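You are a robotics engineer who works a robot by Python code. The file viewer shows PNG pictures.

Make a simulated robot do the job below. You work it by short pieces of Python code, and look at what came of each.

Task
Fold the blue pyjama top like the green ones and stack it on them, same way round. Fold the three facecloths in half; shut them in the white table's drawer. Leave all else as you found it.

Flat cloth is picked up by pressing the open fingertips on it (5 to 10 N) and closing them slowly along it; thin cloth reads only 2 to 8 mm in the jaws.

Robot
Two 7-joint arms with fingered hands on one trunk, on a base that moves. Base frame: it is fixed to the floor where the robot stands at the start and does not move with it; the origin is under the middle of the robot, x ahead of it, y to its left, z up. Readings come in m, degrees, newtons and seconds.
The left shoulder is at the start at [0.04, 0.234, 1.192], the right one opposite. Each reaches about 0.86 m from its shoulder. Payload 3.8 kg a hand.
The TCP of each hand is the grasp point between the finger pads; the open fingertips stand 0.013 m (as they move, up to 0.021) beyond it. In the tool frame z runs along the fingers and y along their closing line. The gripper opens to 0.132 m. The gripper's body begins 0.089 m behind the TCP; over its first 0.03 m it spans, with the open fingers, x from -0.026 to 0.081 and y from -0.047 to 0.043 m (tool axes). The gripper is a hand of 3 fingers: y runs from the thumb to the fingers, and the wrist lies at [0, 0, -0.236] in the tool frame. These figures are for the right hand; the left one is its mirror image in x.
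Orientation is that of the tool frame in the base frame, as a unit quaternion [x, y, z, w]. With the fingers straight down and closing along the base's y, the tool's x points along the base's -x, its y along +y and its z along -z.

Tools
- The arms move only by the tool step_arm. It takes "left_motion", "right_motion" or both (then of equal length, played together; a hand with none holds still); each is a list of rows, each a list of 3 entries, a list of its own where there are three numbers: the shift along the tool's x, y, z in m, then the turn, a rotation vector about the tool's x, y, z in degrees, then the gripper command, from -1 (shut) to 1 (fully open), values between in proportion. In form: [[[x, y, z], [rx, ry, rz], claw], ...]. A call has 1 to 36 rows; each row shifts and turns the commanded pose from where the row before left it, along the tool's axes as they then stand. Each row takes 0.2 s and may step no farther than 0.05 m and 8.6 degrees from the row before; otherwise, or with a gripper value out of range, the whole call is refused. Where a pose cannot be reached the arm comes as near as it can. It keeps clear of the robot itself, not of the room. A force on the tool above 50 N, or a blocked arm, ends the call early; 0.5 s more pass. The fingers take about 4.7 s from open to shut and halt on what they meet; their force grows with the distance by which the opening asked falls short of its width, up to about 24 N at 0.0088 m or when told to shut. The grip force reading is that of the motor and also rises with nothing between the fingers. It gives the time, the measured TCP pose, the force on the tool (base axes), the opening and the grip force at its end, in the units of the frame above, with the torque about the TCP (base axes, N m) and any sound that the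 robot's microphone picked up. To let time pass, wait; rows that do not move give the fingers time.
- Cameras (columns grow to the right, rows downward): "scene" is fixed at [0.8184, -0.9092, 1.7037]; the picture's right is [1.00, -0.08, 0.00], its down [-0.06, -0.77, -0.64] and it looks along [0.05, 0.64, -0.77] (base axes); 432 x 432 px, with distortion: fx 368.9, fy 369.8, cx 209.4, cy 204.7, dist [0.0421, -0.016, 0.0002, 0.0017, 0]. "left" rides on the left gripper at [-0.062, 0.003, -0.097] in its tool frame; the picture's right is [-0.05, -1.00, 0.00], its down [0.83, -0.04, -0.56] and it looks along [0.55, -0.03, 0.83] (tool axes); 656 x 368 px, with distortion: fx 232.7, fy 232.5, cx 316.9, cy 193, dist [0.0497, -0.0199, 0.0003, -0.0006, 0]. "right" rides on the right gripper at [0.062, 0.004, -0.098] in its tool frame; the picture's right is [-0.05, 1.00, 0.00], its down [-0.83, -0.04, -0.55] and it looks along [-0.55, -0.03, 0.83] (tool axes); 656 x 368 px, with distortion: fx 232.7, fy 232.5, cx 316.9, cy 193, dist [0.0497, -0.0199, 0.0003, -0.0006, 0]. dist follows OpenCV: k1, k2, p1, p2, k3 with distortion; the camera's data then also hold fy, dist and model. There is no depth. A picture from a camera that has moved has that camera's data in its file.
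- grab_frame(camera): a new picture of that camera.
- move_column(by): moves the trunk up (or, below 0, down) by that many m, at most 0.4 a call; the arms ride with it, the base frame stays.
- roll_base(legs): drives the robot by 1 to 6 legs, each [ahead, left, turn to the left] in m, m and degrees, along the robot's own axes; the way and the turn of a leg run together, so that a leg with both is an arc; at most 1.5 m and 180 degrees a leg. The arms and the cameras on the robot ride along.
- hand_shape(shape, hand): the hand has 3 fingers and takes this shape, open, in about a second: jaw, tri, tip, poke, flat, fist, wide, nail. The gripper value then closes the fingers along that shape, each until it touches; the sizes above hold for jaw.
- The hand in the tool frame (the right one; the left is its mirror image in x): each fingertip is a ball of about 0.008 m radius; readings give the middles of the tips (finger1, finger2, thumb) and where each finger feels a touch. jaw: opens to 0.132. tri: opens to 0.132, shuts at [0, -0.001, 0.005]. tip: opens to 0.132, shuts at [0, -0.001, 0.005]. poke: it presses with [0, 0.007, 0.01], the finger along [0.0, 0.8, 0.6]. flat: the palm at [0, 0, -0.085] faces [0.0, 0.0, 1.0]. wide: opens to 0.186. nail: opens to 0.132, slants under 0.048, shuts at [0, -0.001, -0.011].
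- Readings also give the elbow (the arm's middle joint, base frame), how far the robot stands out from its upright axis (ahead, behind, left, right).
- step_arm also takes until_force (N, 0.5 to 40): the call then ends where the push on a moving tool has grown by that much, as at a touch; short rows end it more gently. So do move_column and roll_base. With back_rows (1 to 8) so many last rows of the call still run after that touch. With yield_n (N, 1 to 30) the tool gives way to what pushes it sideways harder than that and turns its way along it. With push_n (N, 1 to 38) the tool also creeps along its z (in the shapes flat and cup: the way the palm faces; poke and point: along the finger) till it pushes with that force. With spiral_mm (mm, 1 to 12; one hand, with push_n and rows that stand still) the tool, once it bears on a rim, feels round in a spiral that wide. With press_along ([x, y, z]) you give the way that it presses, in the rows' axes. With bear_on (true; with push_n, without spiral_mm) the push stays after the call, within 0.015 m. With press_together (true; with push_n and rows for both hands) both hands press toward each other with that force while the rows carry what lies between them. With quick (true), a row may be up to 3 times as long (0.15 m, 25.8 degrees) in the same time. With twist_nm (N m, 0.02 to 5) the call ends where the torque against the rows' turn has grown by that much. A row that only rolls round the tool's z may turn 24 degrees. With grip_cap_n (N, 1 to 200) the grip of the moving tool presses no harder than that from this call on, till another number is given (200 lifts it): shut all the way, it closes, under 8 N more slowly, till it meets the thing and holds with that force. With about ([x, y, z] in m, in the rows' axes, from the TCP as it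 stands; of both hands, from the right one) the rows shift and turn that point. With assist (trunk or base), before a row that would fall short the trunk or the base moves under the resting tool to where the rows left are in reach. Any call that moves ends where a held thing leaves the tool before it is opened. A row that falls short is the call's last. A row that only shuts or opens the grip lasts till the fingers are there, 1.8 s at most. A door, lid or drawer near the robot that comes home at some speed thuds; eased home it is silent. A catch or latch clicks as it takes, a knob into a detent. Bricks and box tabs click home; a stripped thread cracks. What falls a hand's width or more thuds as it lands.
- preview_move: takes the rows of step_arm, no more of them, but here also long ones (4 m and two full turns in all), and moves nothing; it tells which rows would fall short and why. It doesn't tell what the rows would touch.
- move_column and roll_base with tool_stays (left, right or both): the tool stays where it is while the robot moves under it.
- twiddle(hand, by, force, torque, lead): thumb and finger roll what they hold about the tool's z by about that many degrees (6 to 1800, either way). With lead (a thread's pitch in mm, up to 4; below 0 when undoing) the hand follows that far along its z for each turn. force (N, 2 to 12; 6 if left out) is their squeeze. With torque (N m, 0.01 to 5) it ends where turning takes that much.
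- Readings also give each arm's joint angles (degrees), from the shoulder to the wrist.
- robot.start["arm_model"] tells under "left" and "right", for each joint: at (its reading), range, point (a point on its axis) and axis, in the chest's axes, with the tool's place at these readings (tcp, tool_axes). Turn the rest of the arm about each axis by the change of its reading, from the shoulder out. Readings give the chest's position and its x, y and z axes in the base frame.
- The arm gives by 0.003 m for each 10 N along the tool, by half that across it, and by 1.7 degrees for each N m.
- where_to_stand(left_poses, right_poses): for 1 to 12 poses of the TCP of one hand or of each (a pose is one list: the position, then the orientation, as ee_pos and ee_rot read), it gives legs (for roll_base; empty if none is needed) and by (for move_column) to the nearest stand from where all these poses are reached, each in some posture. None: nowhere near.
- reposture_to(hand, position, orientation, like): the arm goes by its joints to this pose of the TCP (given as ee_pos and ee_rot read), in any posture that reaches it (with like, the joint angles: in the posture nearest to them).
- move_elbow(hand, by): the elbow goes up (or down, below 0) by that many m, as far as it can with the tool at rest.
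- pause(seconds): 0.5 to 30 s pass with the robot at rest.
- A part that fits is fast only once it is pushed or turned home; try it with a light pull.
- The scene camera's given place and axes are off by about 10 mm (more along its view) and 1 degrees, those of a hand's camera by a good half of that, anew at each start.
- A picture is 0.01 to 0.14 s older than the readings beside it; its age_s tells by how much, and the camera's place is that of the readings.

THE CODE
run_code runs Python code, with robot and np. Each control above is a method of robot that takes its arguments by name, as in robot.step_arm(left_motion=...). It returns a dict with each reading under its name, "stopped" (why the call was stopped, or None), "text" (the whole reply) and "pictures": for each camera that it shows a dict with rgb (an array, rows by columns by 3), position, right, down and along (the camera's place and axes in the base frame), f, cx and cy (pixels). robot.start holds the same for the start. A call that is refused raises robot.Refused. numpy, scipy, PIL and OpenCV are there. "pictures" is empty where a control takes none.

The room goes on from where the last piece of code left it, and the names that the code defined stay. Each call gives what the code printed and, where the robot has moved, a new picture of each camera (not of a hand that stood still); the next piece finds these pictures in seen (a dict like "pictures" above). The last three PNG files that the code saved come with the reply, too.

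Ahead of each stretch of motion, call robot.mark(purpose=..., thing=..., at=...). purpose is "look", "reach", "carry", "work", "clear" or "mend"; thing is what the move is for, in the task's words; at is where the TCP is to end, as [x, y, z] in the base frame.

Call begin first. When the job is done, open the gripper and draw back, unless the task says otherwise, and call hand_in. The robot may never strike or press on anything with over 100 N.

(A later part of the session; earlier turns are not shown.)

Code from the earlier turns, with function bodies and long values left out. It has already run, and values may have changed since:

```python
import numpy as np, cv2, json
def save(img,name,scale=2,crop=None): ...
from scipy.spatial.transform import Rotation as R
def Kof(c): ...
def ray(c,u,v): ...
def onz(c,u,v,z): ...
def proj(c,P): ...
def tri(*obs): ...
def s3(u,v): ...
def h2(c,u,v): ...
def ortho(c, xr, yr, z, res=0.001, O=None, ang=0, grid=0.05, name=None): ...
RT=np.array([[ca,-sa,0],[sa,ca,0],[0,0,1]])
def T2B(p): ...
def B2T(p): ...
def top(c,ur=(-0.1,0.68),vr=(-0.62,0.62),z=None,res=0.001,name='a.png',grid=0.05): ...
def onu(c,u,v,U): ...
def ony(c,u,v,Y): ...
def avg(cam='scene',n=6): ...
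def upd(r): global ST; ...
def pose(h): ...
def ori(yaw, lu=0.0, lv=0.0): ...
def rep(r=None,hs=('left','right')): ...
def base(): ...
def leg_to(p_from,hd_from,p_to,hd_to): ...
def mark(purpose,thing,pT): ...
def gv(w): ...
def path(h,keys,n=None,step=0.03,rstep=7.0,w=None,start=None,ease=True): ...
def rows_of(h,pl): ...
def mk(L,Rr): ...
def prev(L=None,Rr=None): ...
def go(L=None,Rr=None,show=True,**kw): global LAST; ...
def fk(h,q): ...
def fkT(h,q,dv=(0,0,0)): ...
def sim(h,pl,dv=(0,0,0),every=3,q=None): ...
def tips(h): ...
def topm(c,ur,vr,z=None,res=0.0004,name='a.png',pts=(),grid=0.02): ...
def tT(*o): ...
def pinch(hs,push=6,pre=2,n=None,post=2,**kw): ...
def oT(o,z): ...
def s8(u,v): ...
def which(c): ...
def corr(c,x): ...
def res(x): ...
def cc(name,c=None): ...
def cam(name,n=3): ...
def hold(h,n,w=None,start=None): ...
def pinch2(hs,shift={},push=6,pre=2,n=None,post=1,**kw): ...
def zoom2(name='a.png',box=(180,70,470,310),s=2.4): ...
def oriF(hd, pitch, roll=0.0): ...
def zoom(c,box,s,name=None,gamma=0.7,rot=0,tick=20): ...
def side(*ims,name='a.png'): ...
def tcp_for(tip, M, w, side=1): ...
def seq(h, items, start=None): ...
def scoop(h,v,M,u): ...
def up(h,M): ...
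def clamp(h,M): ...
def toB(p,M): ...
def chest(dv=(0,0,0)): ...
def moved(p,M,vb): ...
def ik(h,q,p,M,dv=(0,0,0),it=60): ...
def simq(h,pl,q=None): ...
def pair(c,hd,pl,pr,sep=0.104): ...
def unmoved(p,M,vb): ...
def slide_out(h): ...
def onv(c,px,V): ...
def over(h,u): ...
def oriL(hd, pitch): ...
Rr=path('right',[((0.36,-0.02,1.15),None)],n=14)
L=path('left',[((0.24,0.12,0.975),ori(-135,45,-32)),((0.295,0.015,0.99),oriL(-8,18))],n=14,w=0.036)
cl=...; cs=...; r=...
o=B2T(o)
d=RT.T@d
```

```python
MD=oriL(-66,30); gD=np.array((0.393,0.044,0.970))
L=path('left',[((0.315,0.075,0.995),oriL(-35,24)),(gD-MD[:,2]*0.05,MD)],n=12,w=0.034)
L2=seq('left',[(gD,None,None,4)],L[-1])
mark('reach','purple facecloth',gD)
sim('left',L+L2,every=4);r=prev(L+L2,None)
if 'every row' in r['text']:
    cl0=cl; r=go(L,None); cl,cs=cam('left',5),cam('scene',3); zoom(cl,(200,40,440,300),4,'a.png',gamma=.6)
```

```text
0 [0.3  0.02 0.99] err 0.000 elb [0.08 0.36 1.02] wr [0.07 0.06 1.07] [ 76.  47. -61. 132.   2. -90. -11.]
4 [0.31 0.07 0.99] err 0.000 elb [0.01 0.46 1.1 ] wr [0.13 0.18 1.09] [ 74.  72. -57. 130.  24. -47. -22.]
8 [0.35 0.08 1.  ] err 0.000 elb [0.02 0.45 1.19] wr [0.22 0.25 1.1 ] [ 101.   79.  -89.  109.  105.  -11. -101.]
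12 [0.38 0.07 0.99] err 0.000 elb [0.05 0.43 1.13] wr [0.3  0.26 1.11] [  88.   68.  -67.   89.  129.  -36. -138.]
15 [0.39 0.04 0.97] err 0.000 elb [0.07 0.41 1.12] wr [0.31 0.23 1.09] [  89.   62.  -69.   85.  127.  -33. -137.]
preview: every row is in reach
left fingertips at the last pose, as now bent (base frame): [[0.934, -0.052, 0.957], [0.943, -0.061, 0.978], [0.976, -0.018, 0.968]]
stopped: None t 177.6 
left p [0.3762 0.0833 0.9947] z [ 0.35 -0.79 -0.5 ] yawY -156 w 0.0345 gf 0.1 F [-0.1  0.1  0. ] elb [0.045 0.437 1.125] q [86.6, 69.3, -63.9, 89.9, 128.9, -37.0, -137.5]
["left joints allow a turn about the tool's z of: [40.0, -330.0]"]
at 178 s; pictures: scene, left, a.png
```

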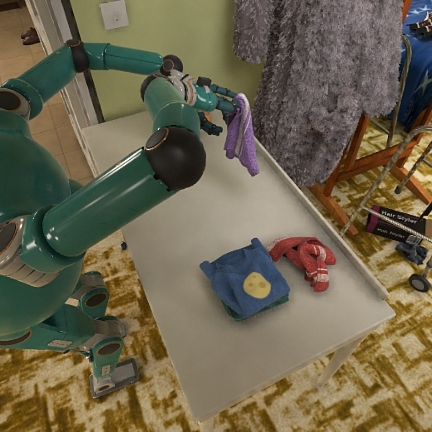

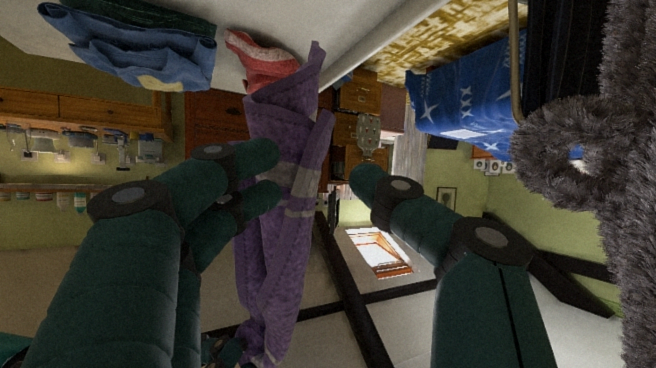

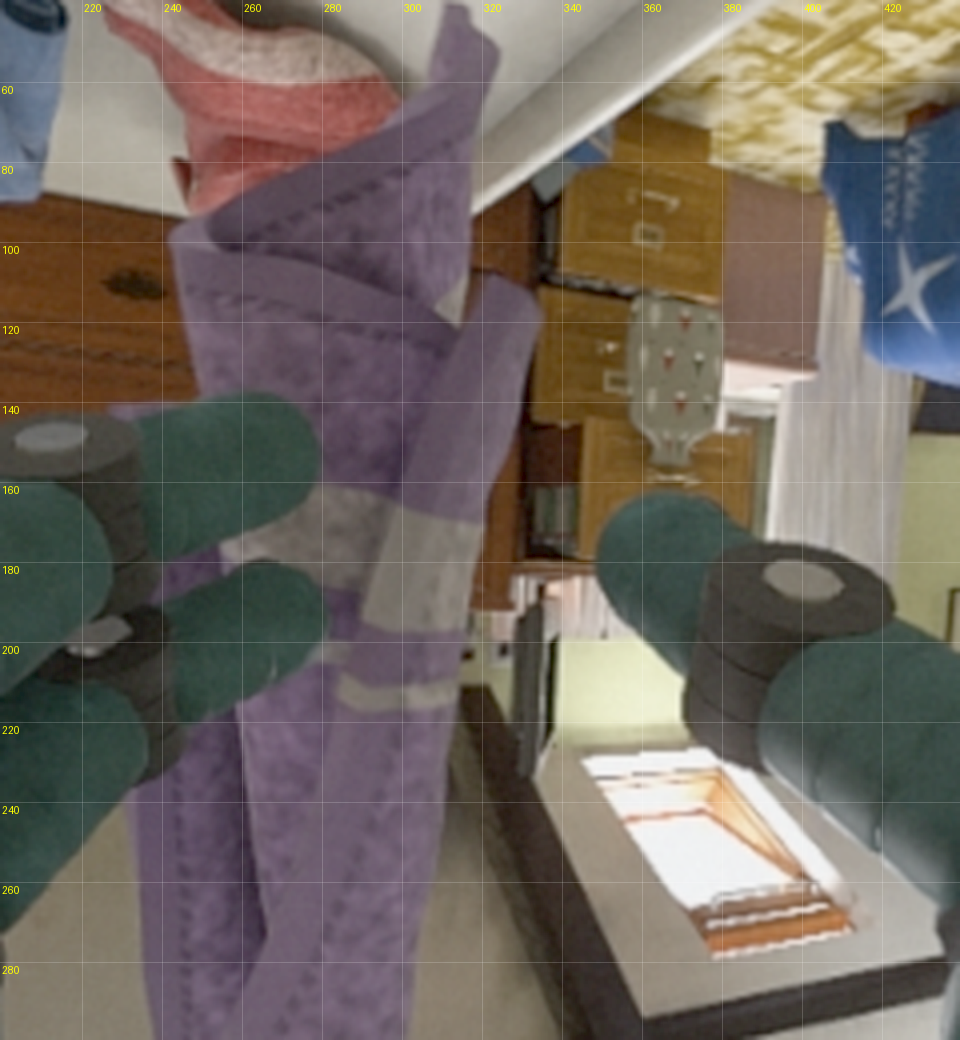

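```python
D,e=tT((cl,320,107),(cl0,393,116)); D2,e2=tT((cl,299,165),(cl0,383,160)); print(D,e,D2,e2)
gD=D+(D2-D)*0.5+MD[:,2]*0.010; gD[2]=D[2]+0.017; print(gD)
if np.linalg.norm(gD-(0.393,0.044,0.97))<0.02:
    L=seq('left',[(gD+(0,0,0.002)-MD[:,2]*0.02,None,None,2),(gD,None,None,3),(gD,None,0.0,7),(gD,None,0.0,1)])
    r=go(L,None); zoom(cam('left',4),(200,40,440,300),4,'a.png',gamma=.6)
```

```text
[0.3862 0.061  0.9521] [0.0006, 0.0006] [0.3766 0.0558 0.9851] [0.0009, 0.0009]
[0.3849 0.0505 0.9691]
stopped: None t 182.4 
left p [0.3849 0.0506 0.9689] z [ 0.35 -0.79 -0.5 ] yawY -156 w 0.007 gf 23.9 F [ 0.3  0.1 -0.2] elb [0.063 0.417 1.11 ] q [86.7, 63.9, -65.9, 87.9, 124.7, -33.5, -135.3]
["left joints allow a turn about the tool's z of: [40.0, -330.0]"]
at 183 s; pictures: scene, left, a.png
```

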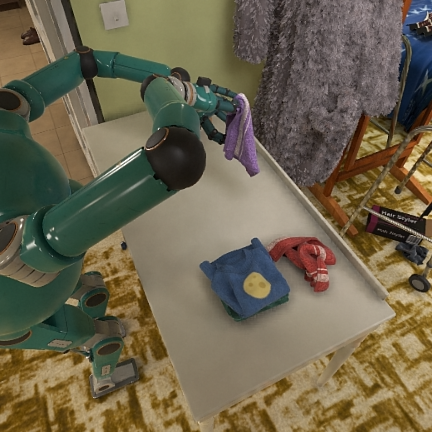

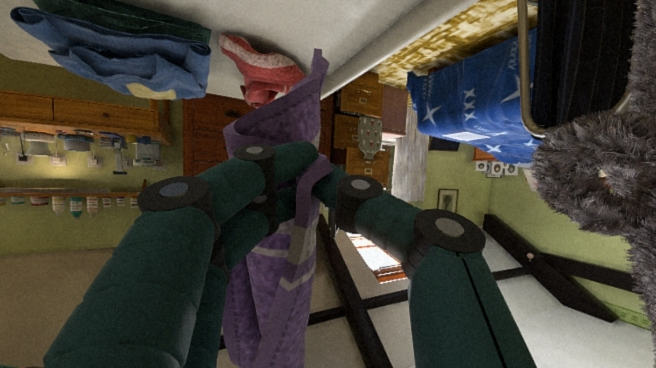

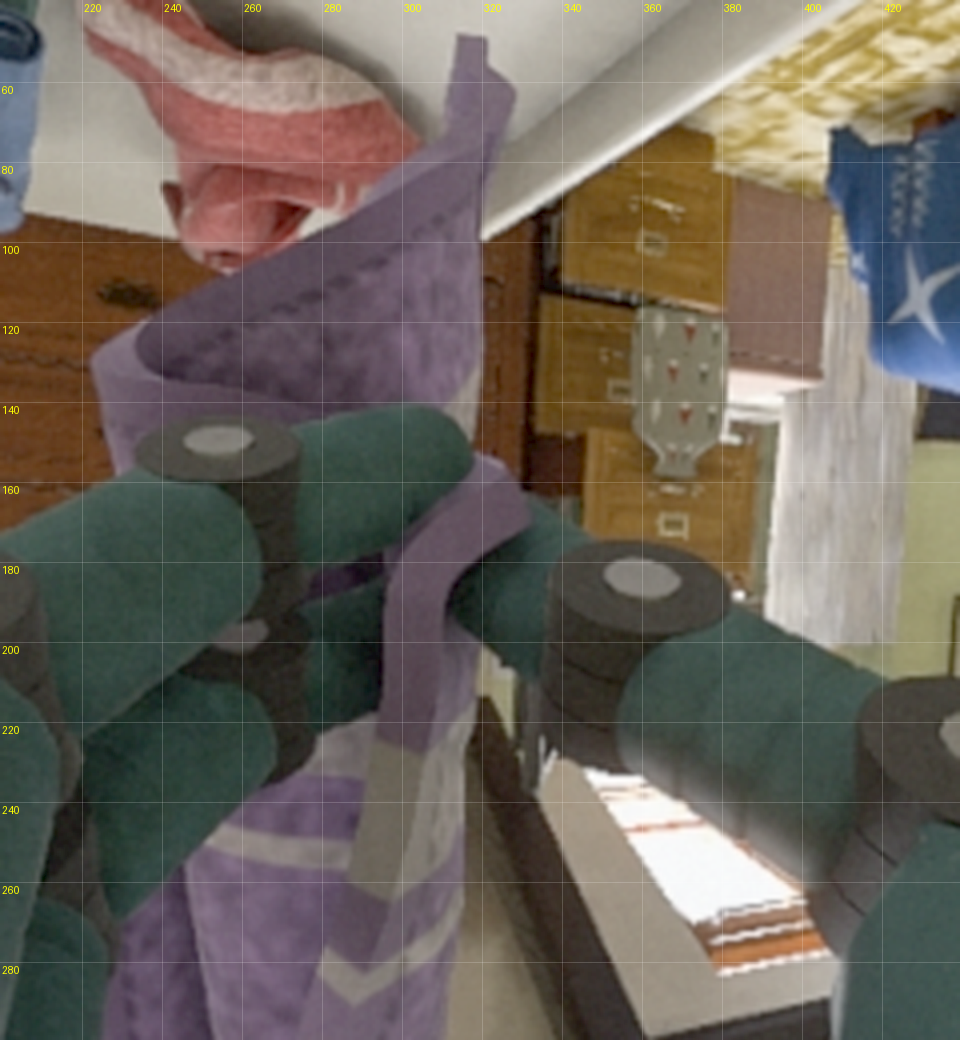

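```python
mark('work','purple facecloth',(0.17,0.055,1.04))
Rr=path('right',[((0.29,-0.075,1.10),ori(120,38,4)),((0.17,-0.145,1.04),ori(165,8,0))],n=16)
L=path('left',[((0.31,0.075,1.0),ori(-160,14,-30)),((0.17,0.055,1.04),ori(-170,8,-3))],n=16)
print([round(float(np.linalg.norm(a[0]-b[0])),3) for a,b in zip(L,Rr)])
sim('left',L,every=5);sim('right',Rr,every=5);r=prev(L,Rr)
if 'every row' in r['text']:
    r=go(L,Rr); zoom(cam('scene'),(90,90,290,290),5,'a.png',.9)
```

```text
[0.193, 0.189, 0.186, 0.185, 0.185, 0.185, 0.186, 0.188, 0.189, 0.191, 0.194, 0.196, 0.198, 0.199, 0.2, 0.2]
0 [0.38 0.05 0.97] err 0.000 elb [0.06 0.42 1.12] wr [0.3  0.24 1.09] [  88.   65.  -67.   89.  124.  -35. -133.]
5 [0.33 0.07 0.99] err 0.000 elb [0.06 0.42 1.19] wr [0.27 0.21 1.18] [ 106.   70.  -79.   99.  111.  -50. -113.]
10 [0.25 0.07 1.02] err 0.000 elb [0.06 0.4  1.25] wr [0.21 0.14 1.24] [119.  69. -83. 110. 106. -67. -99.]
15 [0.17 0.06 1.04] err 0.000 elb [0.07 0.36 1.29] wr [0.14 0.07 1.27] [130.  63. -84. 118. 108. -81. -88.]
0 [ 0.35 -0.03  1.15] err 0.000 elb [ 0.08 -0.34  1.33] wr [ 0.15 -0.06  1.26] [141.  51. -99. 110.  56. -66.   4.]
5 [ 0.29 -0.07  1.1 ] err 0.000 elb [ 0.06 -0.37  1.34] wr [ 0.14 -0.09  1.28] [ 144.   57. -100.  113.   83.  -67.  -29.]
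10 [ 0.23 -0.12  1.06] err 0.000 elb [ 0.04 -0.41  1.33] wr [ 0.14 -0.13  1.28] [142.  65. -98. 118. 100. -69. -63.]
15 [ 0.17 -0.14  1.04] err 0.000 elb [ 0.04 -0.42  1.32] wr [ 0.14 -0.15  1.27] [140.  67. -97. 120. 111. -77. -87.]
preview: every row is in reach
left fingertips at the last pose, as now bent (base frame): [[0.729, -0.097, 1.035], [0.741, -0.118, 1.037], [0.745, -0.101, 1.04]]
right fingertips at the last pose, as now bent (base frame): [[0.807, -0.303, 1.037], [0.803, -0.279, 1.037], [0.818, -0.29, 1.04]]
stopped: None t 186.3 
left p [0.1693 0.0553 1.0404] z [ 0.14 -0.05 -0.99] yawY -170 w 0.0061 gf 24.2 F [ 0.1 -0.  -0.3] elb [0.065 0.356 1.288] q [128.7, 62.0, -83.6, 117.9, 107.5, -81.2, -87.5]
right p [ 0.1697 -0.1453  1.0409] z [ 0.13  0.   -0.99] yawY 165 w 0.0055 gf 24.0 F [ 0.3 -0.2 -0.1] elb [ 0.044 -0.426  1.316] q [137.2, 66.8, -95.2, 120.0, 110.7, -77.6, -86.8]
["left joints allow a turn about the tool's z of: [80.0, -280.0]", "right joints allow a turn about the tool's z of: [270.0, -90.0]"]
at 187 s; pictures: scene, right, left, a.png
```

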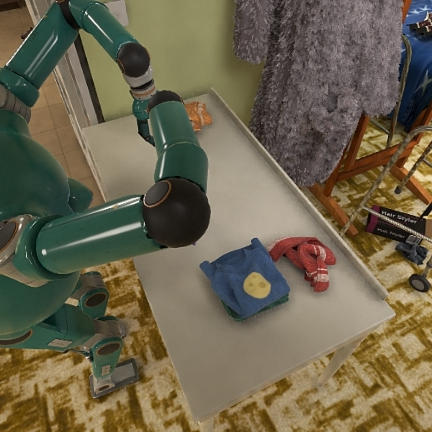

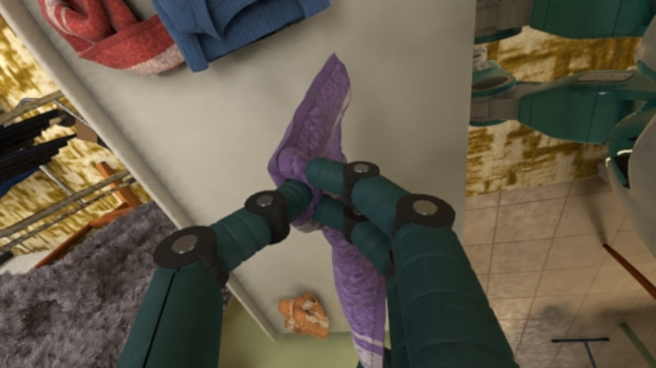

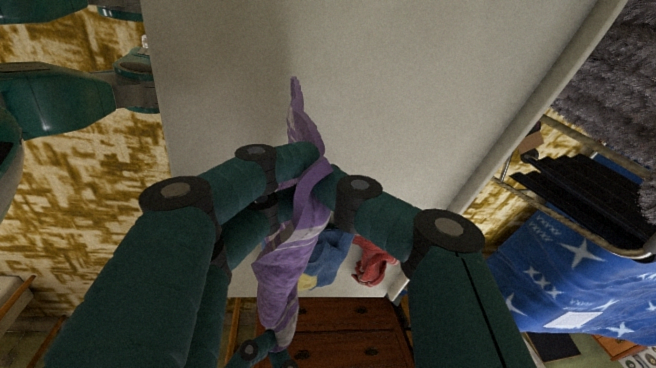

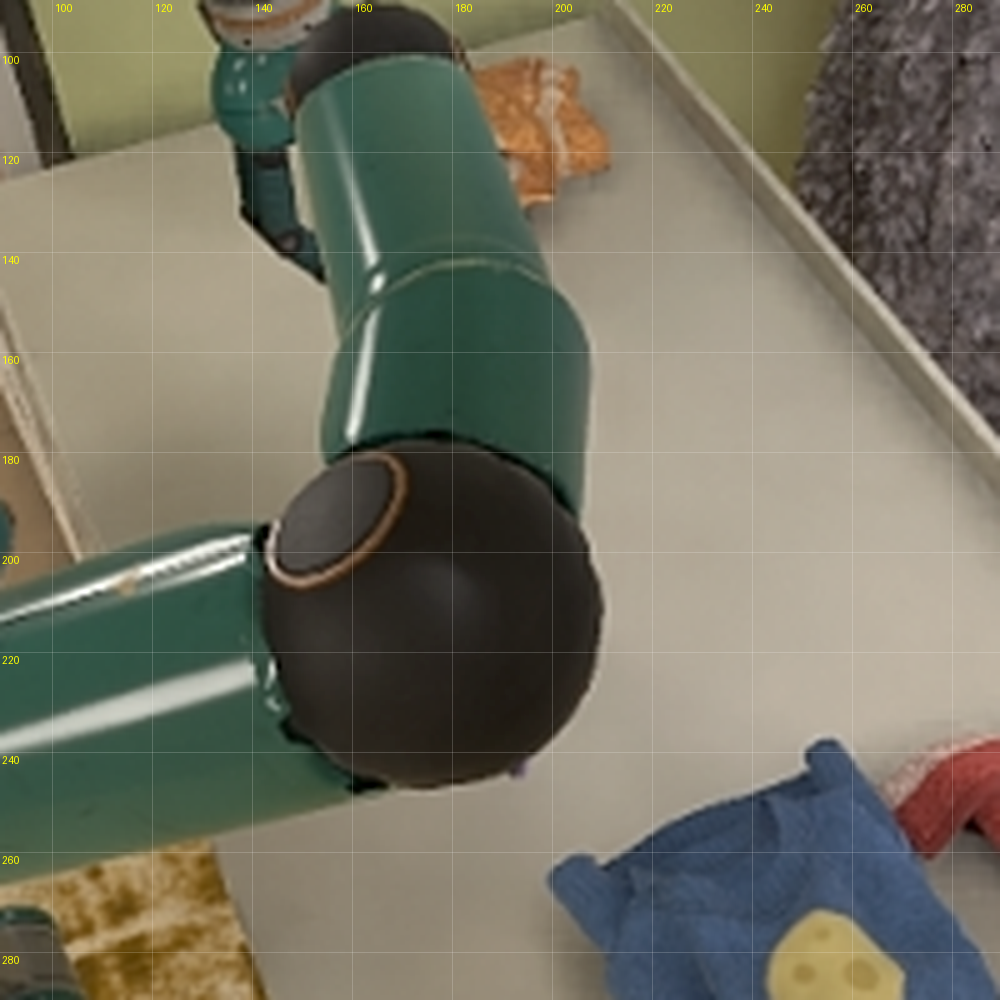

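```python
cr,cl,cs=cam('right',4),cam('left',4),cam('scene',4)
print('B',tT((cr,333,53),(cs,193.5,244)))
def onz_(c,px,Z): return oT((c,)+tuple(px),Z)
for z in(0.80,0.82,0.84): print(z,onz_(cl,(294,76),z),onz_(cr,(333,53),z))
side(zoom(cl,(225,60,365,368),3.2,gamma=.6),zoom(cr,(255,40,400,368),3,gamma=.8))
```

```text
B (array([ 0.1578, -0.1849,  0.8476]), [0.0002, 0.0002])
0.8 [0.171  0.0519 0.8   ] [ 0.1614 -0.1814  0.8   ]
0.82 [0.1693 0.0558 0.82  ] [ 0.16   -0.1829  0.82  ]
0.84 [0.1676 0.0597 0.84  ] [ 0.1585 -0.1843  0.84  ]
at 188 s; pictures: a.png
```

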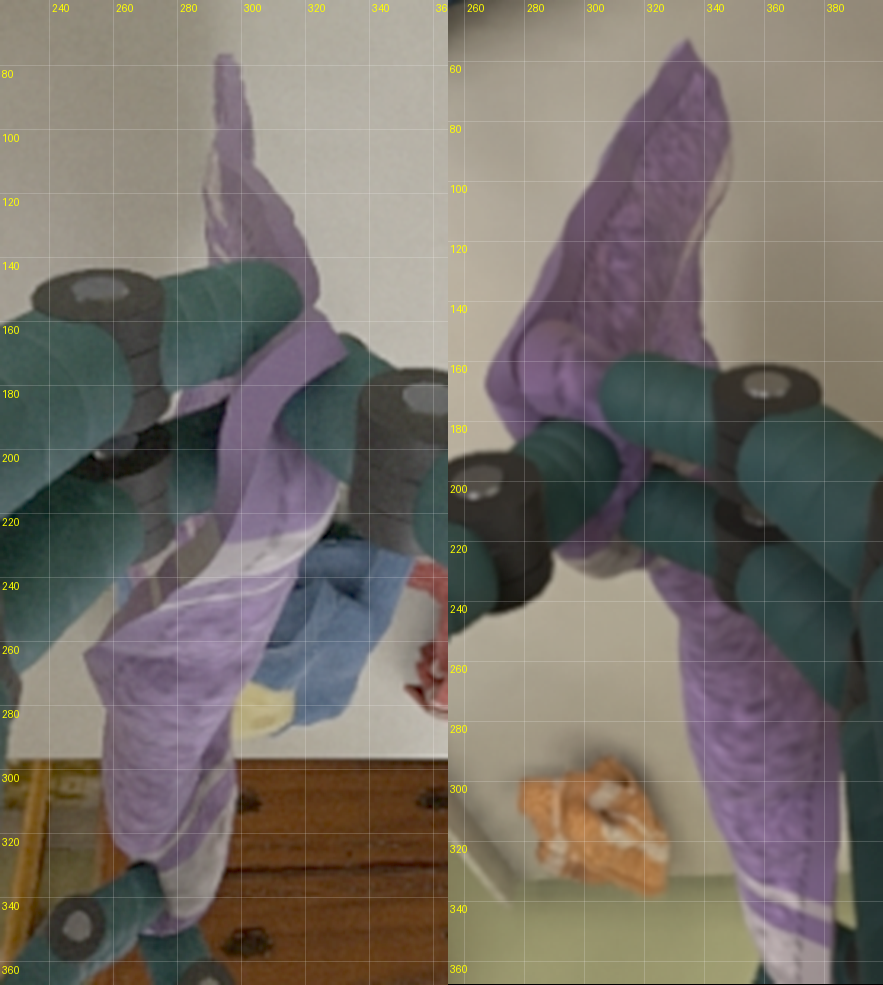

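```python
mark('carry','purple facecloth',(0.255,0.072,0.787))
kl=[((0.07,0.07,1.025),ori(-172,4,-2)),((0.03,0.072,0.99),ori(-175,0,0)),((0.07,0.072,0.935),ori(-178,-4,0)),((0.16,0.072,0.852),ori(-180,-10,0)),((0.255,0.072,0.787),ori(-180,-15,0))]
kr=[((0.07,-0.14,1.005),ori(168,4,0)),((0.03,-0.138,0.965),ori(170,0,0)),((0.066,-0.138,0.915),ori(170,-4,-2)),((0.147,-0.138,0.842),ori(168,-10,-4)),((0.232,-0.138,0.787),ori(165,-15,-6))]
L=path('left',kl,n=24);Rr=path('right',kr,n=24)
sim('left',L,every=6);sim('right',Rr,every=6);r=prev(L,Rr)
if 'every row' in r['text']:
    r=go(L,Rr); cr,cl=cam('right'),cam('left')
    side(top(cl,(-0.05,0.35),(-0.25,0.15),z=0.765,res=0.0006,name=None),top(cr,(-0.05,0.35),(-0.25,0.15),z=0.765,res=0.0006,name=None))
```

```text
0 [0.16 0.06 1.04] err 0.000 elb [0.06 0.36 1.29] wr [0.13 0.07 1.27] [129.  63. -83. 120. 108. -81. -87.]
6 [0.05 0.07 1.01] err 0.000 elb [0.05 0.37 1.29] wr [0.04 0.08 1.25] [130.  65. -82. 139. 113. -78. -75.]
12 [0.09 0.07 0.91] err 0.000 elb [0.09 0.36 1.23] wr [0.11 0.07 1.15] [116.  60. -90. 128. 103. -74. -89.]
18 [0.18 0.07 0.83] err 0.000 elb [0.11 0.33 1.17] wr [0.23 0.07 1.07] [ 107.   50.  -94.  101.  104.  -74. -111.]
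23 [0.26 0.07 0.79] err 0.000 elb [0.13 0.28 1.12] wr [0.32 0.07 1.02] [ 101.   39.  -94.   73.  107.  -78. -129.]
0 [ 0.16 -0.14  1.04] err 0.000 elb [ 0.04 -0.43  1.32] wr [ 0.13 -0.15  1.27] [137.  67. -95. 121. 111. -78. -86.]
6 [ 0.06 -0.14  1.  ] err 0.000 elb [ 0.04 -0.43  1.32] wr [ 0.05 -0.14  1.23] [138.  67. -95. 140. 111. -71. -73.]
12 [ 0.07 -0.14  0.91] err 0.000 elb [ 0.04 -0.3   1.38] wr [ 0.09 -0.13  1.14] [ 156.   43. -138.  131.  124.  -36.  -94.]
18 [ 0.16 -0.14  0.83] err 0.000 elb [ 0.11 -0.29  1.29] wr [ 0.21 -0.12  1.06] [ 135.   38. -134.  105.  130.  -47. -108.]
23 [ 0.23 -0.14  0.79] err 0.000 elb [ 0.14 -0.27  1.21] wr [ 0.29 -0.11  1.01] [ 123.   32. -131.   79.  135.  -59. -120.]
preview: every row is in reach
left fingertips at the last pose, as now bent (base frame): [[0.805, -0.05, 0.785], [0.812, -0.073, 0.785], [0.82, -0.057, 0.784]]
right fingertips at the last pose, as now bent (base frame): [[0.863, -0.274, 0.787], [0.859, -0.251, 0.783], [0.874, -0.261, 0.784]]
stopped: None t 193.5 
left p [0.2548 0.071  0.7861] z [-0.26 -0.   -0.97] yawY 180 w 0.0058 gf 24.0 F [ 0.4 -0.1 -0.7] elb [0.131 0.282 1.12 ] q [102.2, 39.6, -93.9, 73.9, 107.6, -77.6, -128.9]
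right p [ 0.2328 -0.1373  0.7876] z [-0.25 -0.11 -0.96] yawY 164 w 0.0055 gf 24.4 F [-0.2  0.2  1.8] elb [ 0.138 -0.325  1.158] q [110.1, 39.7, -106.5, 80.9, 112.1, -72.9, -108.7]
["left joints allow a turn about the tool's z of: [40.0, -320.0]", "right joints allow a turn about the tool's z of: [300.0, -60.0]"]
at 194 s; pictures: scene, right, left, a.png
```

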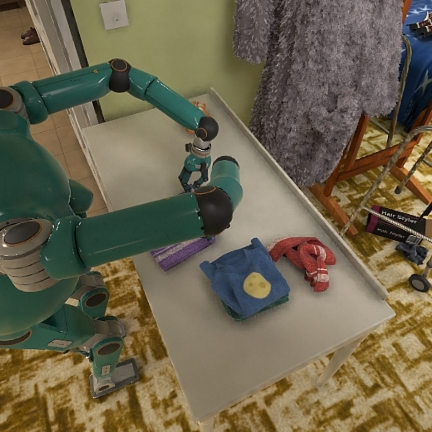

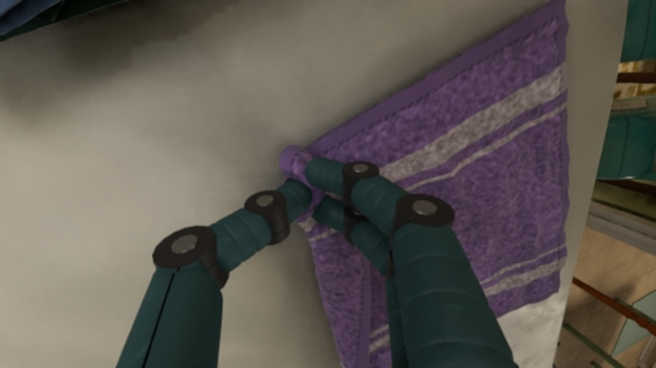

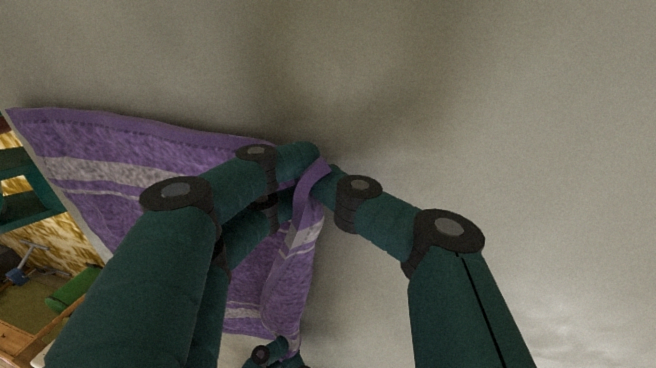

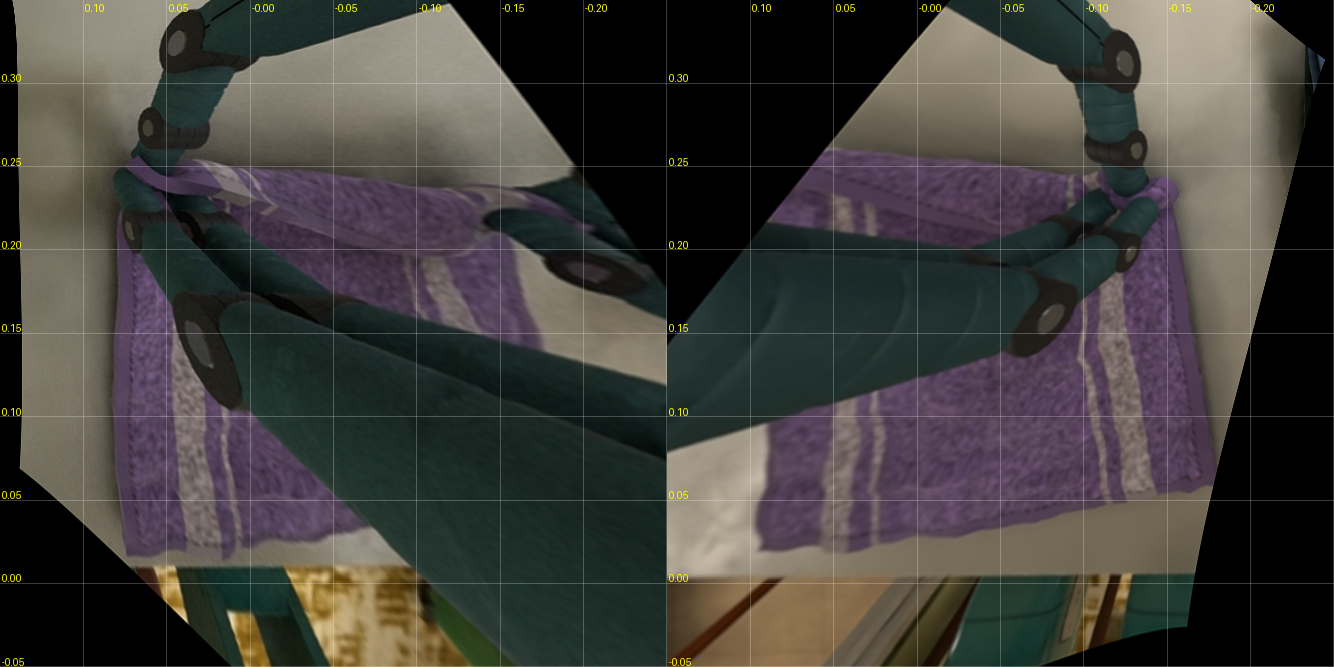

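```python
mark('mend','purple facecloth',(0.045,0.073,0.785))
kl=[((0.275,0.072,0.89),ori(-180,0,0)),((0.29,0.073,1.02),ori(-178,10,0)),((0.25,0.073,0.955),ori(-178,16,0)),((0.15,0.073,0.86),ori(-178,26,0)),((0.045,0.073,0.787),ori(-178,35,0))]
kr=[((0.265,-0.14,0.885),ori(165,0,-3)),((0.29,-0.14,1.01),ori(160,8,0)),((0.25,-0.141,0.945),ori(152,10,0)),((0.15,-0.141,0.855),ori(145,12,0)),((0.047,-0.141,0.785),ori(140,14,0))]
L=path('left',kl,n=26);Rr=path('right',kr,n=26)
sim('left',L,every=6);sim('right',Rr,every=6);r=prev(L,Rr)
if 'every row' in r['text']:
    r=go(L,Rr); cr,cl=cam('right'),cam('left')
    side(top(cl,(-0.05,0.35),(-0.25,0.15),z=0.765,res=0.0006,name=None),top(cr,(-0.05,0.35),(-0.25,0.15),z=0.765,res=0.0006,name=None))
```

```text
0 [0.26 0.07 0.8 ] err 0.000 elb [0.13 0.29 1.13] wr [0.31 0.07 1.02] [ 103.   41.  -94.   76.  107.  -77. -128.]
6 [0.28 0.07 0.94] err 0.000 elb [0.11 0.32 1.22] wr [0.27 0.07 1.18] [ 118.   52.  -91.   93.  102.  -78. -116.]
12 [0.27 0.07 0.98] err 0.000 elb [0.09 0.34 1.25] wr [0.21 0.07 1.21] [ 123.   58.  -91.  107.   94.  -75. -103.]
18 [0.16 0.07 0.87] err 0.000 elb [0.1  0.34 1.21] wr [0.07 0.07 1.09] [ 115.   56. -100.  136.   60.  -74.  -66.]
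24 [0.05 0.07 0.79] err 0.021 elb [-0.03 -0.06  1.25] wr [-0.07  0.05  0.98] [ 157.  -20. -141.  141.   35.  -50.   33.]
25 [0.04 0.07 0.79] err 0.021 elb [-0.02 -0.06  1.24] wr [-0.08  0.05  0.97] [ 154.  -20. -139.  141.   38.  -55.   31.]
0 [ 0.24 -0.14  0.8 ] err 0.000 elb [ 0.14 -0.33  1.17] wr [ 0.29 -0.11  1.03] [ 111.   41. -106.   82.  112.  -72. -108.]
6 [ 0.28 -0.14  0.93] err 0.000 elb [ 0.11 -0.37  1.26] wr [ 0.27 -0.13  1.17] [ 126.   53. -103.   95.  108.  -72. -101.]
12 [ 0.27 -0.14  0.97] err 0.000 elb [ 0.08 -0.39  1.28] wr [ 0.23 -0.14  1.2 ] [ 131.   58. -104.  104.  104.  -68.  -86.]
18 [ 0.17 -0.14  0.87] err 0.000 elb [ 0.09 -0.39  1.26] wr [ 0.12 -0.14  1.1 ] [ 126.   57. -112.  128.   80.  -59.  -47.]
24 [ 0.06 -0.14  0.79] err 0.007 elb [ 0.09 -0.18  1.3 ] wr [ 0.01 -0.13  1.02] [ 144.   19. -144.  141.   38.  -36.   29.]
25 [ 0.05 -0.14  0.78] err 0.010 elb [ 0.09 -0.16  1.29] wr [-0.   -0.13  1.01] [ 144.   16. -144.  141.   37.  -36.   32.]
preview: left hand would fall short: row 23, 24, 25, 26 (row 23: joint 3, 4 at its end (1 is at the shoulder); short by 0.012 m and 1.0 degrees; the last pose is in reach with the trunk moved by 0.05 m; with assist the robot looks for a place from which the rows are in reach)
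left fingertips at the last pose, as now bent (base frame): [[0.611, -0.121, 0.781], [0.619, -0.143, 0.781], [0.623, -0.129, 0.79]]
right fingertips at the last pose, as now bent (base frame): [[0.687, -0.338, 0.779], [0.693, -0.316, 0.783], [0.702, -0.332, 0.786]]
at 194 s; pictures: scene
```

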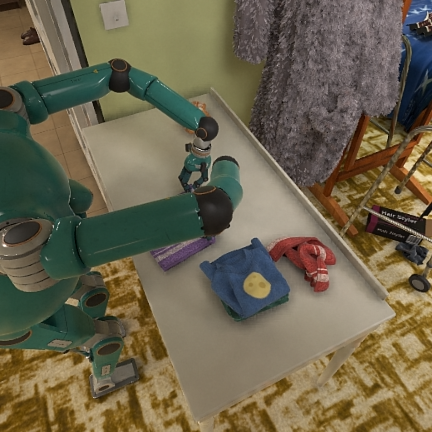

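```python
kl=[((0.275,0.072,0.89),ori(-180,0,0)),((0.29,0.073,1.02),ori(-178,8,0)),((0.25,0.073,0.955),ori(-178,12,0)),((0.155,0.073,0.86),ori(-178,15,0)),((0.055,0.073,0.786),ori(-178,16,0))]
kr=[((0.265,-0.14,0.885),ori(165,0,-3)),((0.29,-0.14,1.01),ori(160,6,0)),((0.25,-0.141,0.945),ori(152,5,0)),((0.155,-0.141,0.855),ori(145,3,0)),((0.057,-0.141,0.784),ori(140,0,0))]
L=path('left',kl,n=26);Rr=path('right',kr,n=26)
sim('left',L,every=12);sim('right',Rr,every=12);r=prev(L,Rr)
if 'every row' in r['text']:
    r=go(L,Rr); cr,cl=cam('right'),cam('left')
    side(top(cl,(-0.05,0.35),(-0.25,0.15),z=0.765,res=0.0006,name=None),top(cr,(-0.05,0.35),(-0.25,0.15),z=0.765,res=0.0006,name=None))
```

```text
0 [0.26 0.07 0.8 ] err 0.000 elb [0.13 0.29 1.13] wr [0.31 0.07 1.02] [ 103.   41.  -94.   76.  107.  -77. -128.]
12 [0.27 0.07 0.98] err 0.000 elb [0.09 0.34 1.25] wr [0.22 0.07 1.21] [ 123.   57.  -90.  103.   98.  -77. -107.]
24 [0.06 0.07 0.79] err 0.001 elb [0.08 0.1  1.3 ] wr [-0.    0.07  1.02] [ 146.   15. -144.  141.   34.  -37.   -3.]
25 [0.05 0.07 0.79] err 0.003 elb [0.08 0.09 1.3 ] wr [-0.01  0.07  1.01] [ 146.   12. -144.  141.   33.  -37.    0.]
0 [ 0.24 -0.14  0.8 ] err 0.000 elb [ 0.14 -0.33  1.17] wr [ 0.29 -0.11  1.02] [ 111.   41. -106.   82.  112.  -73. -108.]
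12 [ 0.27 -0.14  0.97] err 0.000 elb [ 0.09 -0.39  1.28] wr [ 0.25 -0.14  1.21] [ 130.   57. -103.   99.  109.  -72.  -91.]
24 [ 0.06 -0.14  0.79] err 0.000 elb [ 0.12 -0.38  1.2 ] wr [ 0.06 -0.14  1.03] [ 116.   51. -115.  134.   74.  -55.  -30.]
25 [ 0.06 -0.14  0.78] err 0.000 elb [ 0.12 -0.37  1.2 ] wr [ 0.06 -0.14  1.02] [ 115.   50. -115.  135.   72.  -55.  -28.]
preview: every row is in reach
left fingertips at the last pose, as now bent (base frame): [[0.619, -0.118, 0.782], [0.627, -0.141, 0.782], [0.632, -0.125, 0.787]]
right fingertips at the last pose, as now bent (base frame): [[0.695, -0.336, 0.781], [0.702, -0.313, 0.781], [0.711, -0.329, 0.784]]
stopped: None t 199.3 
left p [0.0549 0.073  0.7859] z [ 0.28 -0.   -0.96] yawY -178 w 0.0058 gf 23.7 F [-0.4 -0.1  0. ] elb [0.122 0.315 1.129] q [102.4, 45.7, -105.9, 143.4, 48.5, -79.2, -50.4]
right p [ 0.0569 -0.141   0.7843] z [-0.  0. -1.] yawY 140 w 0.0058 gf 24.1 F [0.3 0.2 0.7] elb [ 0.121 -0.373  1.2  ] q [115.7, 49.8, -116.1, 134.8, 72.0, -54.6, -28.1]
["left joints allow a turn about the tool's z of: [180.0, -260.0]", "right joints allow a turn about the tool's z of: [210.0, -170.0]"]
at 199 s; pictures: scene, right, left, a.png
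```

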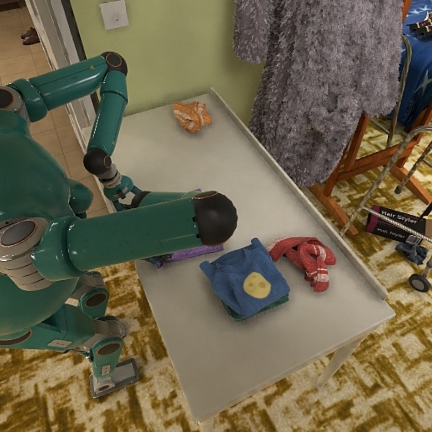

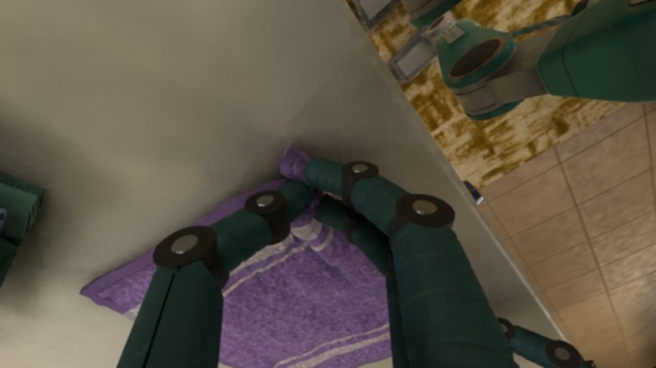

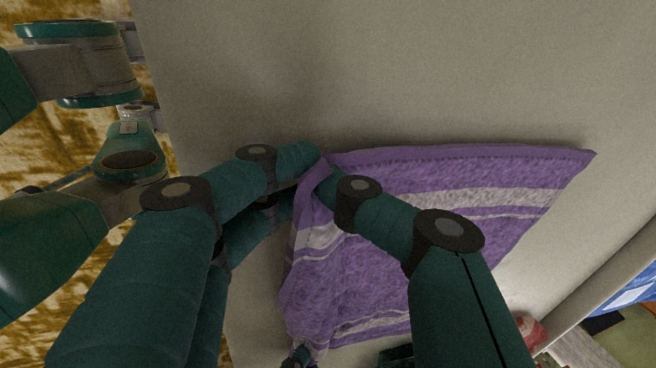

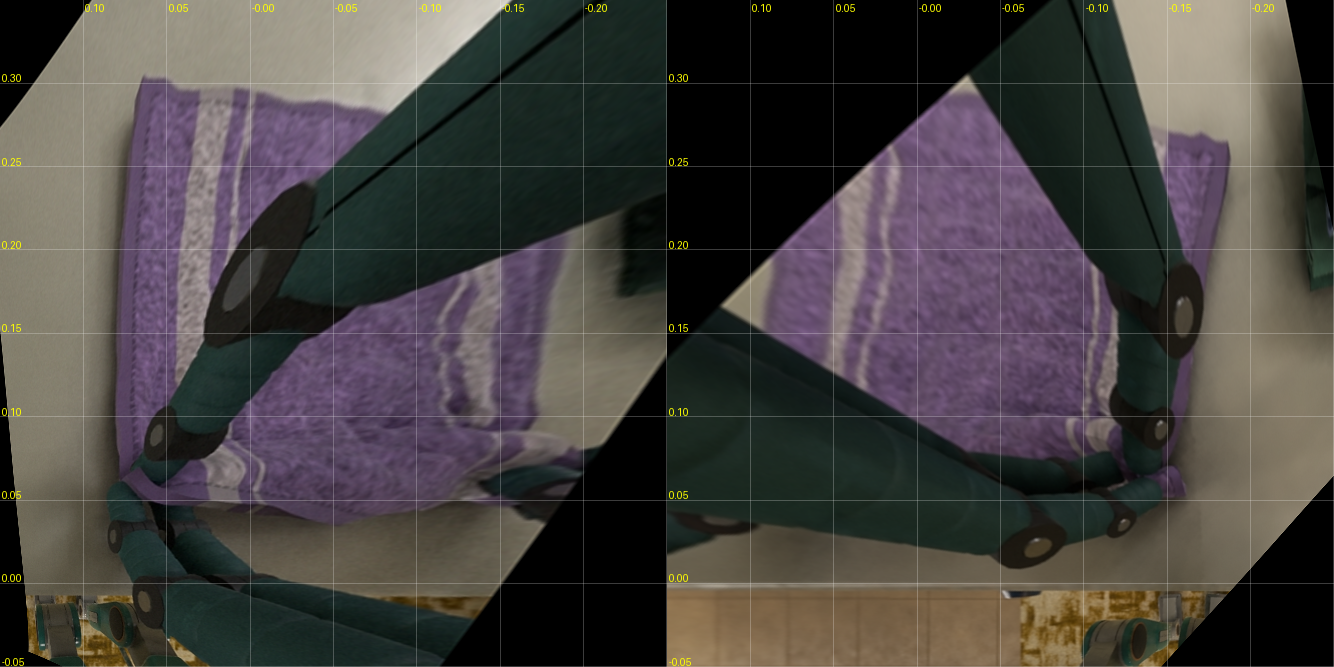

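```python
mark('clear','purple facecloth',(0.06,-0.141,0.85))
L=hold('left',5,0.036);Rr=hold('right',5,0.036)
pl,Ml=pose('left');pr,Mr=pose('right')
L+=path('left',[(pl+(-0.003,0.003,0.05),Ml),((0.13,0.15,0.93),ori(-165,10,-5)),((0.2,0.17,0.97),ori(-150,10,-12))],n=16,start=L[-1])
Rr+=path('right',[(pr+(0,0,0.05),Mr),((0.18,-0.2,0.95),ori(120,4,0)),((0.37,-0.31,0.94),ori(92,10,0))],n=16,start=Rr[-1],w=0.05)
r=prev(L,Rr)
if 'every row' in r['text']:
    r=go(L,Rr); cr,cl,cs=cam('right',4),cam('left'),cam('scene',6)
    top(cl,(-0.05,0.35),(-0.25,0.15),z=0.765,res=0.0006,name='b.png'); zoom(cr,(170,40,450,260),4.5,'a.png',0.85)
```

```text
preview: left hand would fall short: row 7, 8, 9, 10, 11, 12 (row 7: joint 3, 4 at its end (1 is at the shoulder); short by 0.005 m and 0.0 degrees; another posture of the arm reaches the last pose; with assist the robot looks for a place from which the rows are in reach)
left fingertips at the last pose, as now bent (base frame): [[0.717, 0.017, 0.964], [0.735, 0.002, 0.97], [0.733, 0.019, 0.969]]
right fingertips at the last pose, as now bent (base frame): [[1.045, -0.373, 0.935], [1.066, -0.362, 0.938], [1.06, -0.38, 0.939]]
at 199 s; pictures: scene
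```

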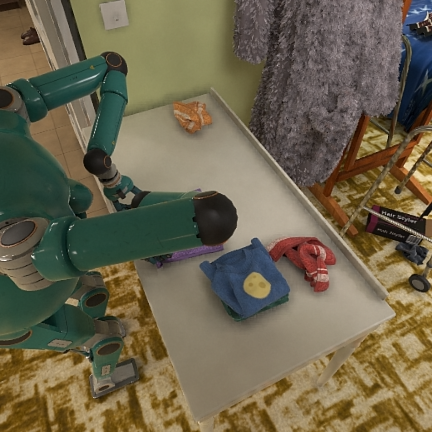

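```python
L=hold('left',5,0.036)
L+=path('left',[(pl+(0.0,0.003,0.045),ori(-178,3,0)),((0.13,0.13,0.93),ori(-165,2,-5)),((0.2,0.17,0.97),ori(-150,8,-12))],n=16,start=L[-1])
r=prev(L,Rr)
if 'every row' in r['text']:
    r=go(L,Rr); cr,cl,cs=cam('right',4),cam('left'),cam('scene',6)
    top(cl,(-0.05,0.35),(-0.25,0.15),z=0.765,res=0.0006,name='b.png'); zoom(cr,(170,40,450,260),4.5,'a.png',0.85)
```

```text
preview: every row is in reach
left fingertips at the last pose, as now bent (base frame): [[0.717, 0.017, 0.964], [0.735, 0.002, 0.97], [0.733, 0.019, 0.969]]
right fingertips at the last pose, as now bent (base frame): [[1.045, -0.373, 0.935], [1.066, -0.362, 0.938], [1.06, -0.38, 0.939]]
stopped: None t 204.9 
left p [0.2011 0.1702 0.9706] z [ 0.14 -0.2  -0.97] yawY -150 w 0.0357 gf 0.1 F [ 0.3 -0.2 -0.1] elb [-0.006  0.459  1.241] q [117.4, 84.2, -90.3, 121.5, 103.7, -66.2, -89.9]
right p [ 0.3703 -0.3095  0.9392] z [ 0.17 -0.   -0.98] yawY 92 w 0.0505 gf 0.0 F [0.  0.  0.1] elb [ 0.071 -0.441  1.245] q [122.3, 66.3, -109.4, 80.5, 108.1, -65.2, -57.2]
["left joints allow a turn about the tool's z of: [80.0, -260.0]", "right joints allow a turn about the tool's z of: [240.0, -110.0]"]
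at 205 s; pictures: scene, right, left, b.png, a.png
```

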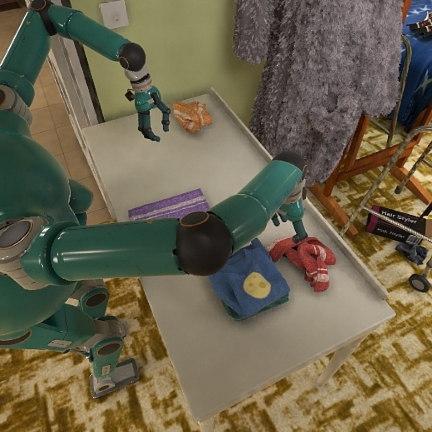

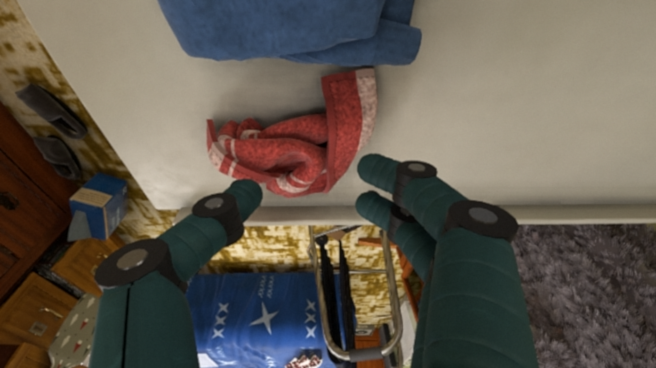

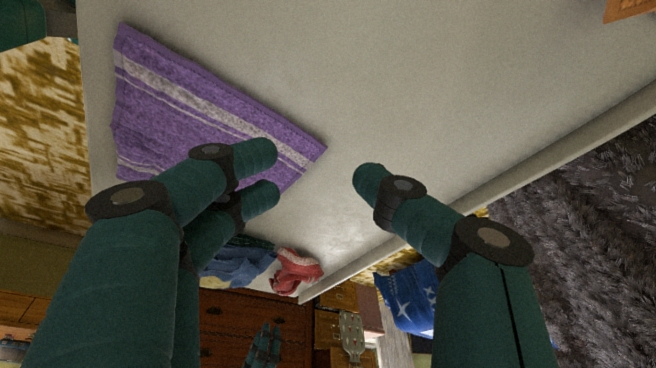

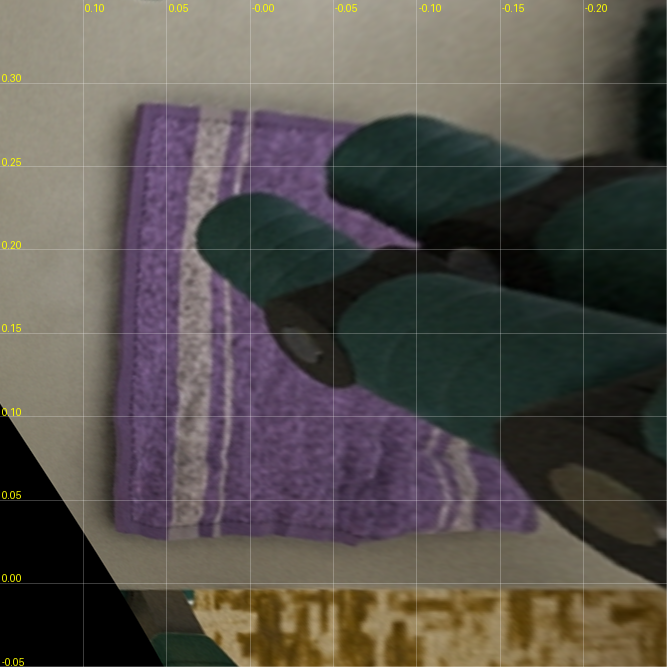

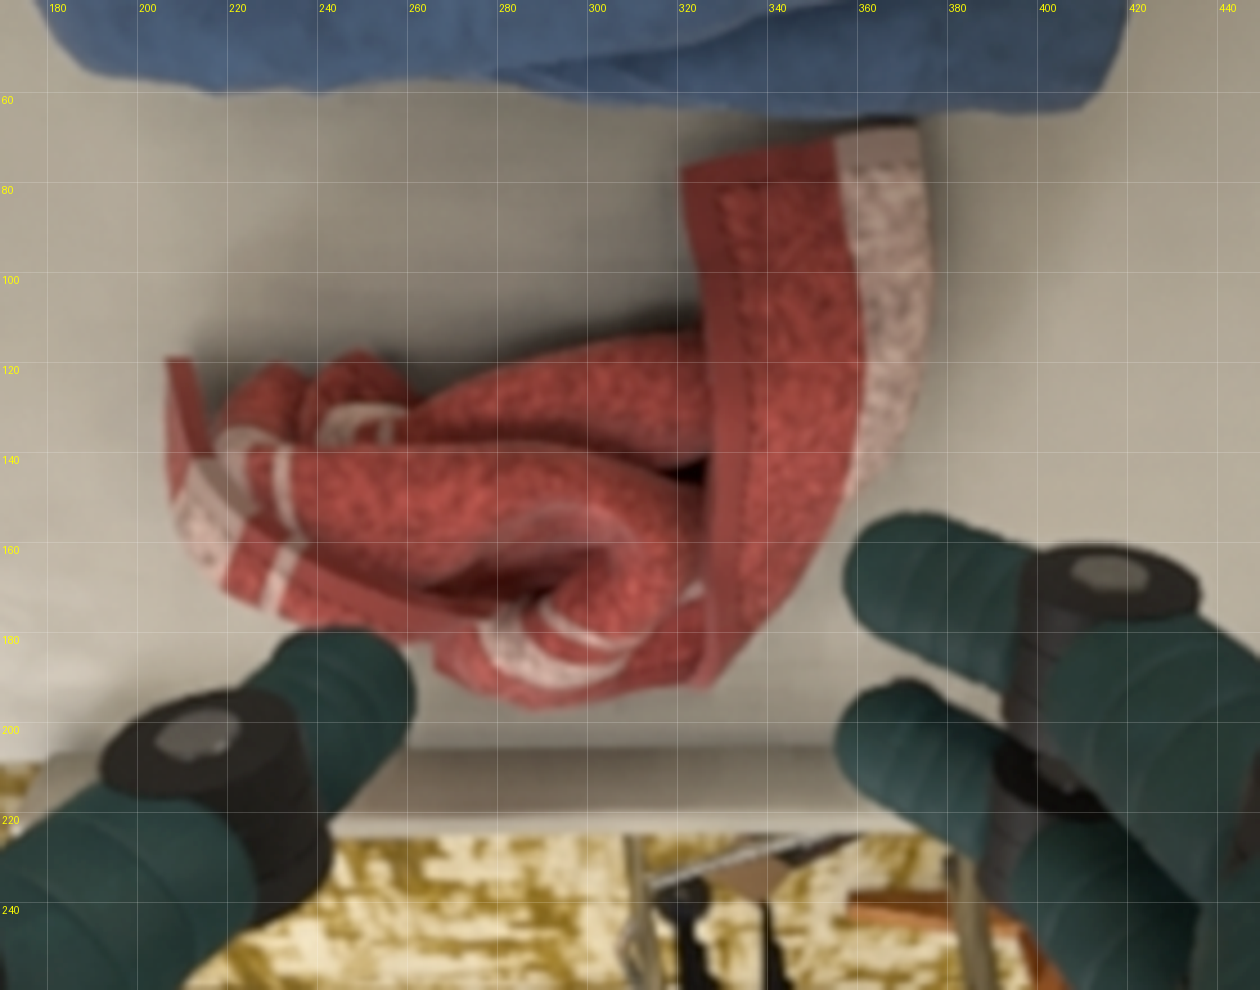

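```python
zoom(cs,(262,228,342,300),13,'a.png',0.9,tick=10)
print('E',tT((cr,321,77),(cs,276,261.3)))
print('F',tT((cr,207,119),(cs,314.5,291)))
print('F stripe',tT((cr,210,143),(cs,316,280)),tT((cr,207,150),(cs,328,281)))
```

```text
E (array([ 0.3662, -0.3   ,  0.7784]), [0.0002, 0.0002])
F (array([ 0.4095, -0.4254,  0.7793]), [0.0009, 0.0009])
F stripe (array([ 0.4154, -0.4129,  0.8169]), [0.0005, 0.0005]) (array([ 0.4409, -0.4265,  0.8039]), [0.0071, 0.0071])
at 205 s; pictures: a.png
```

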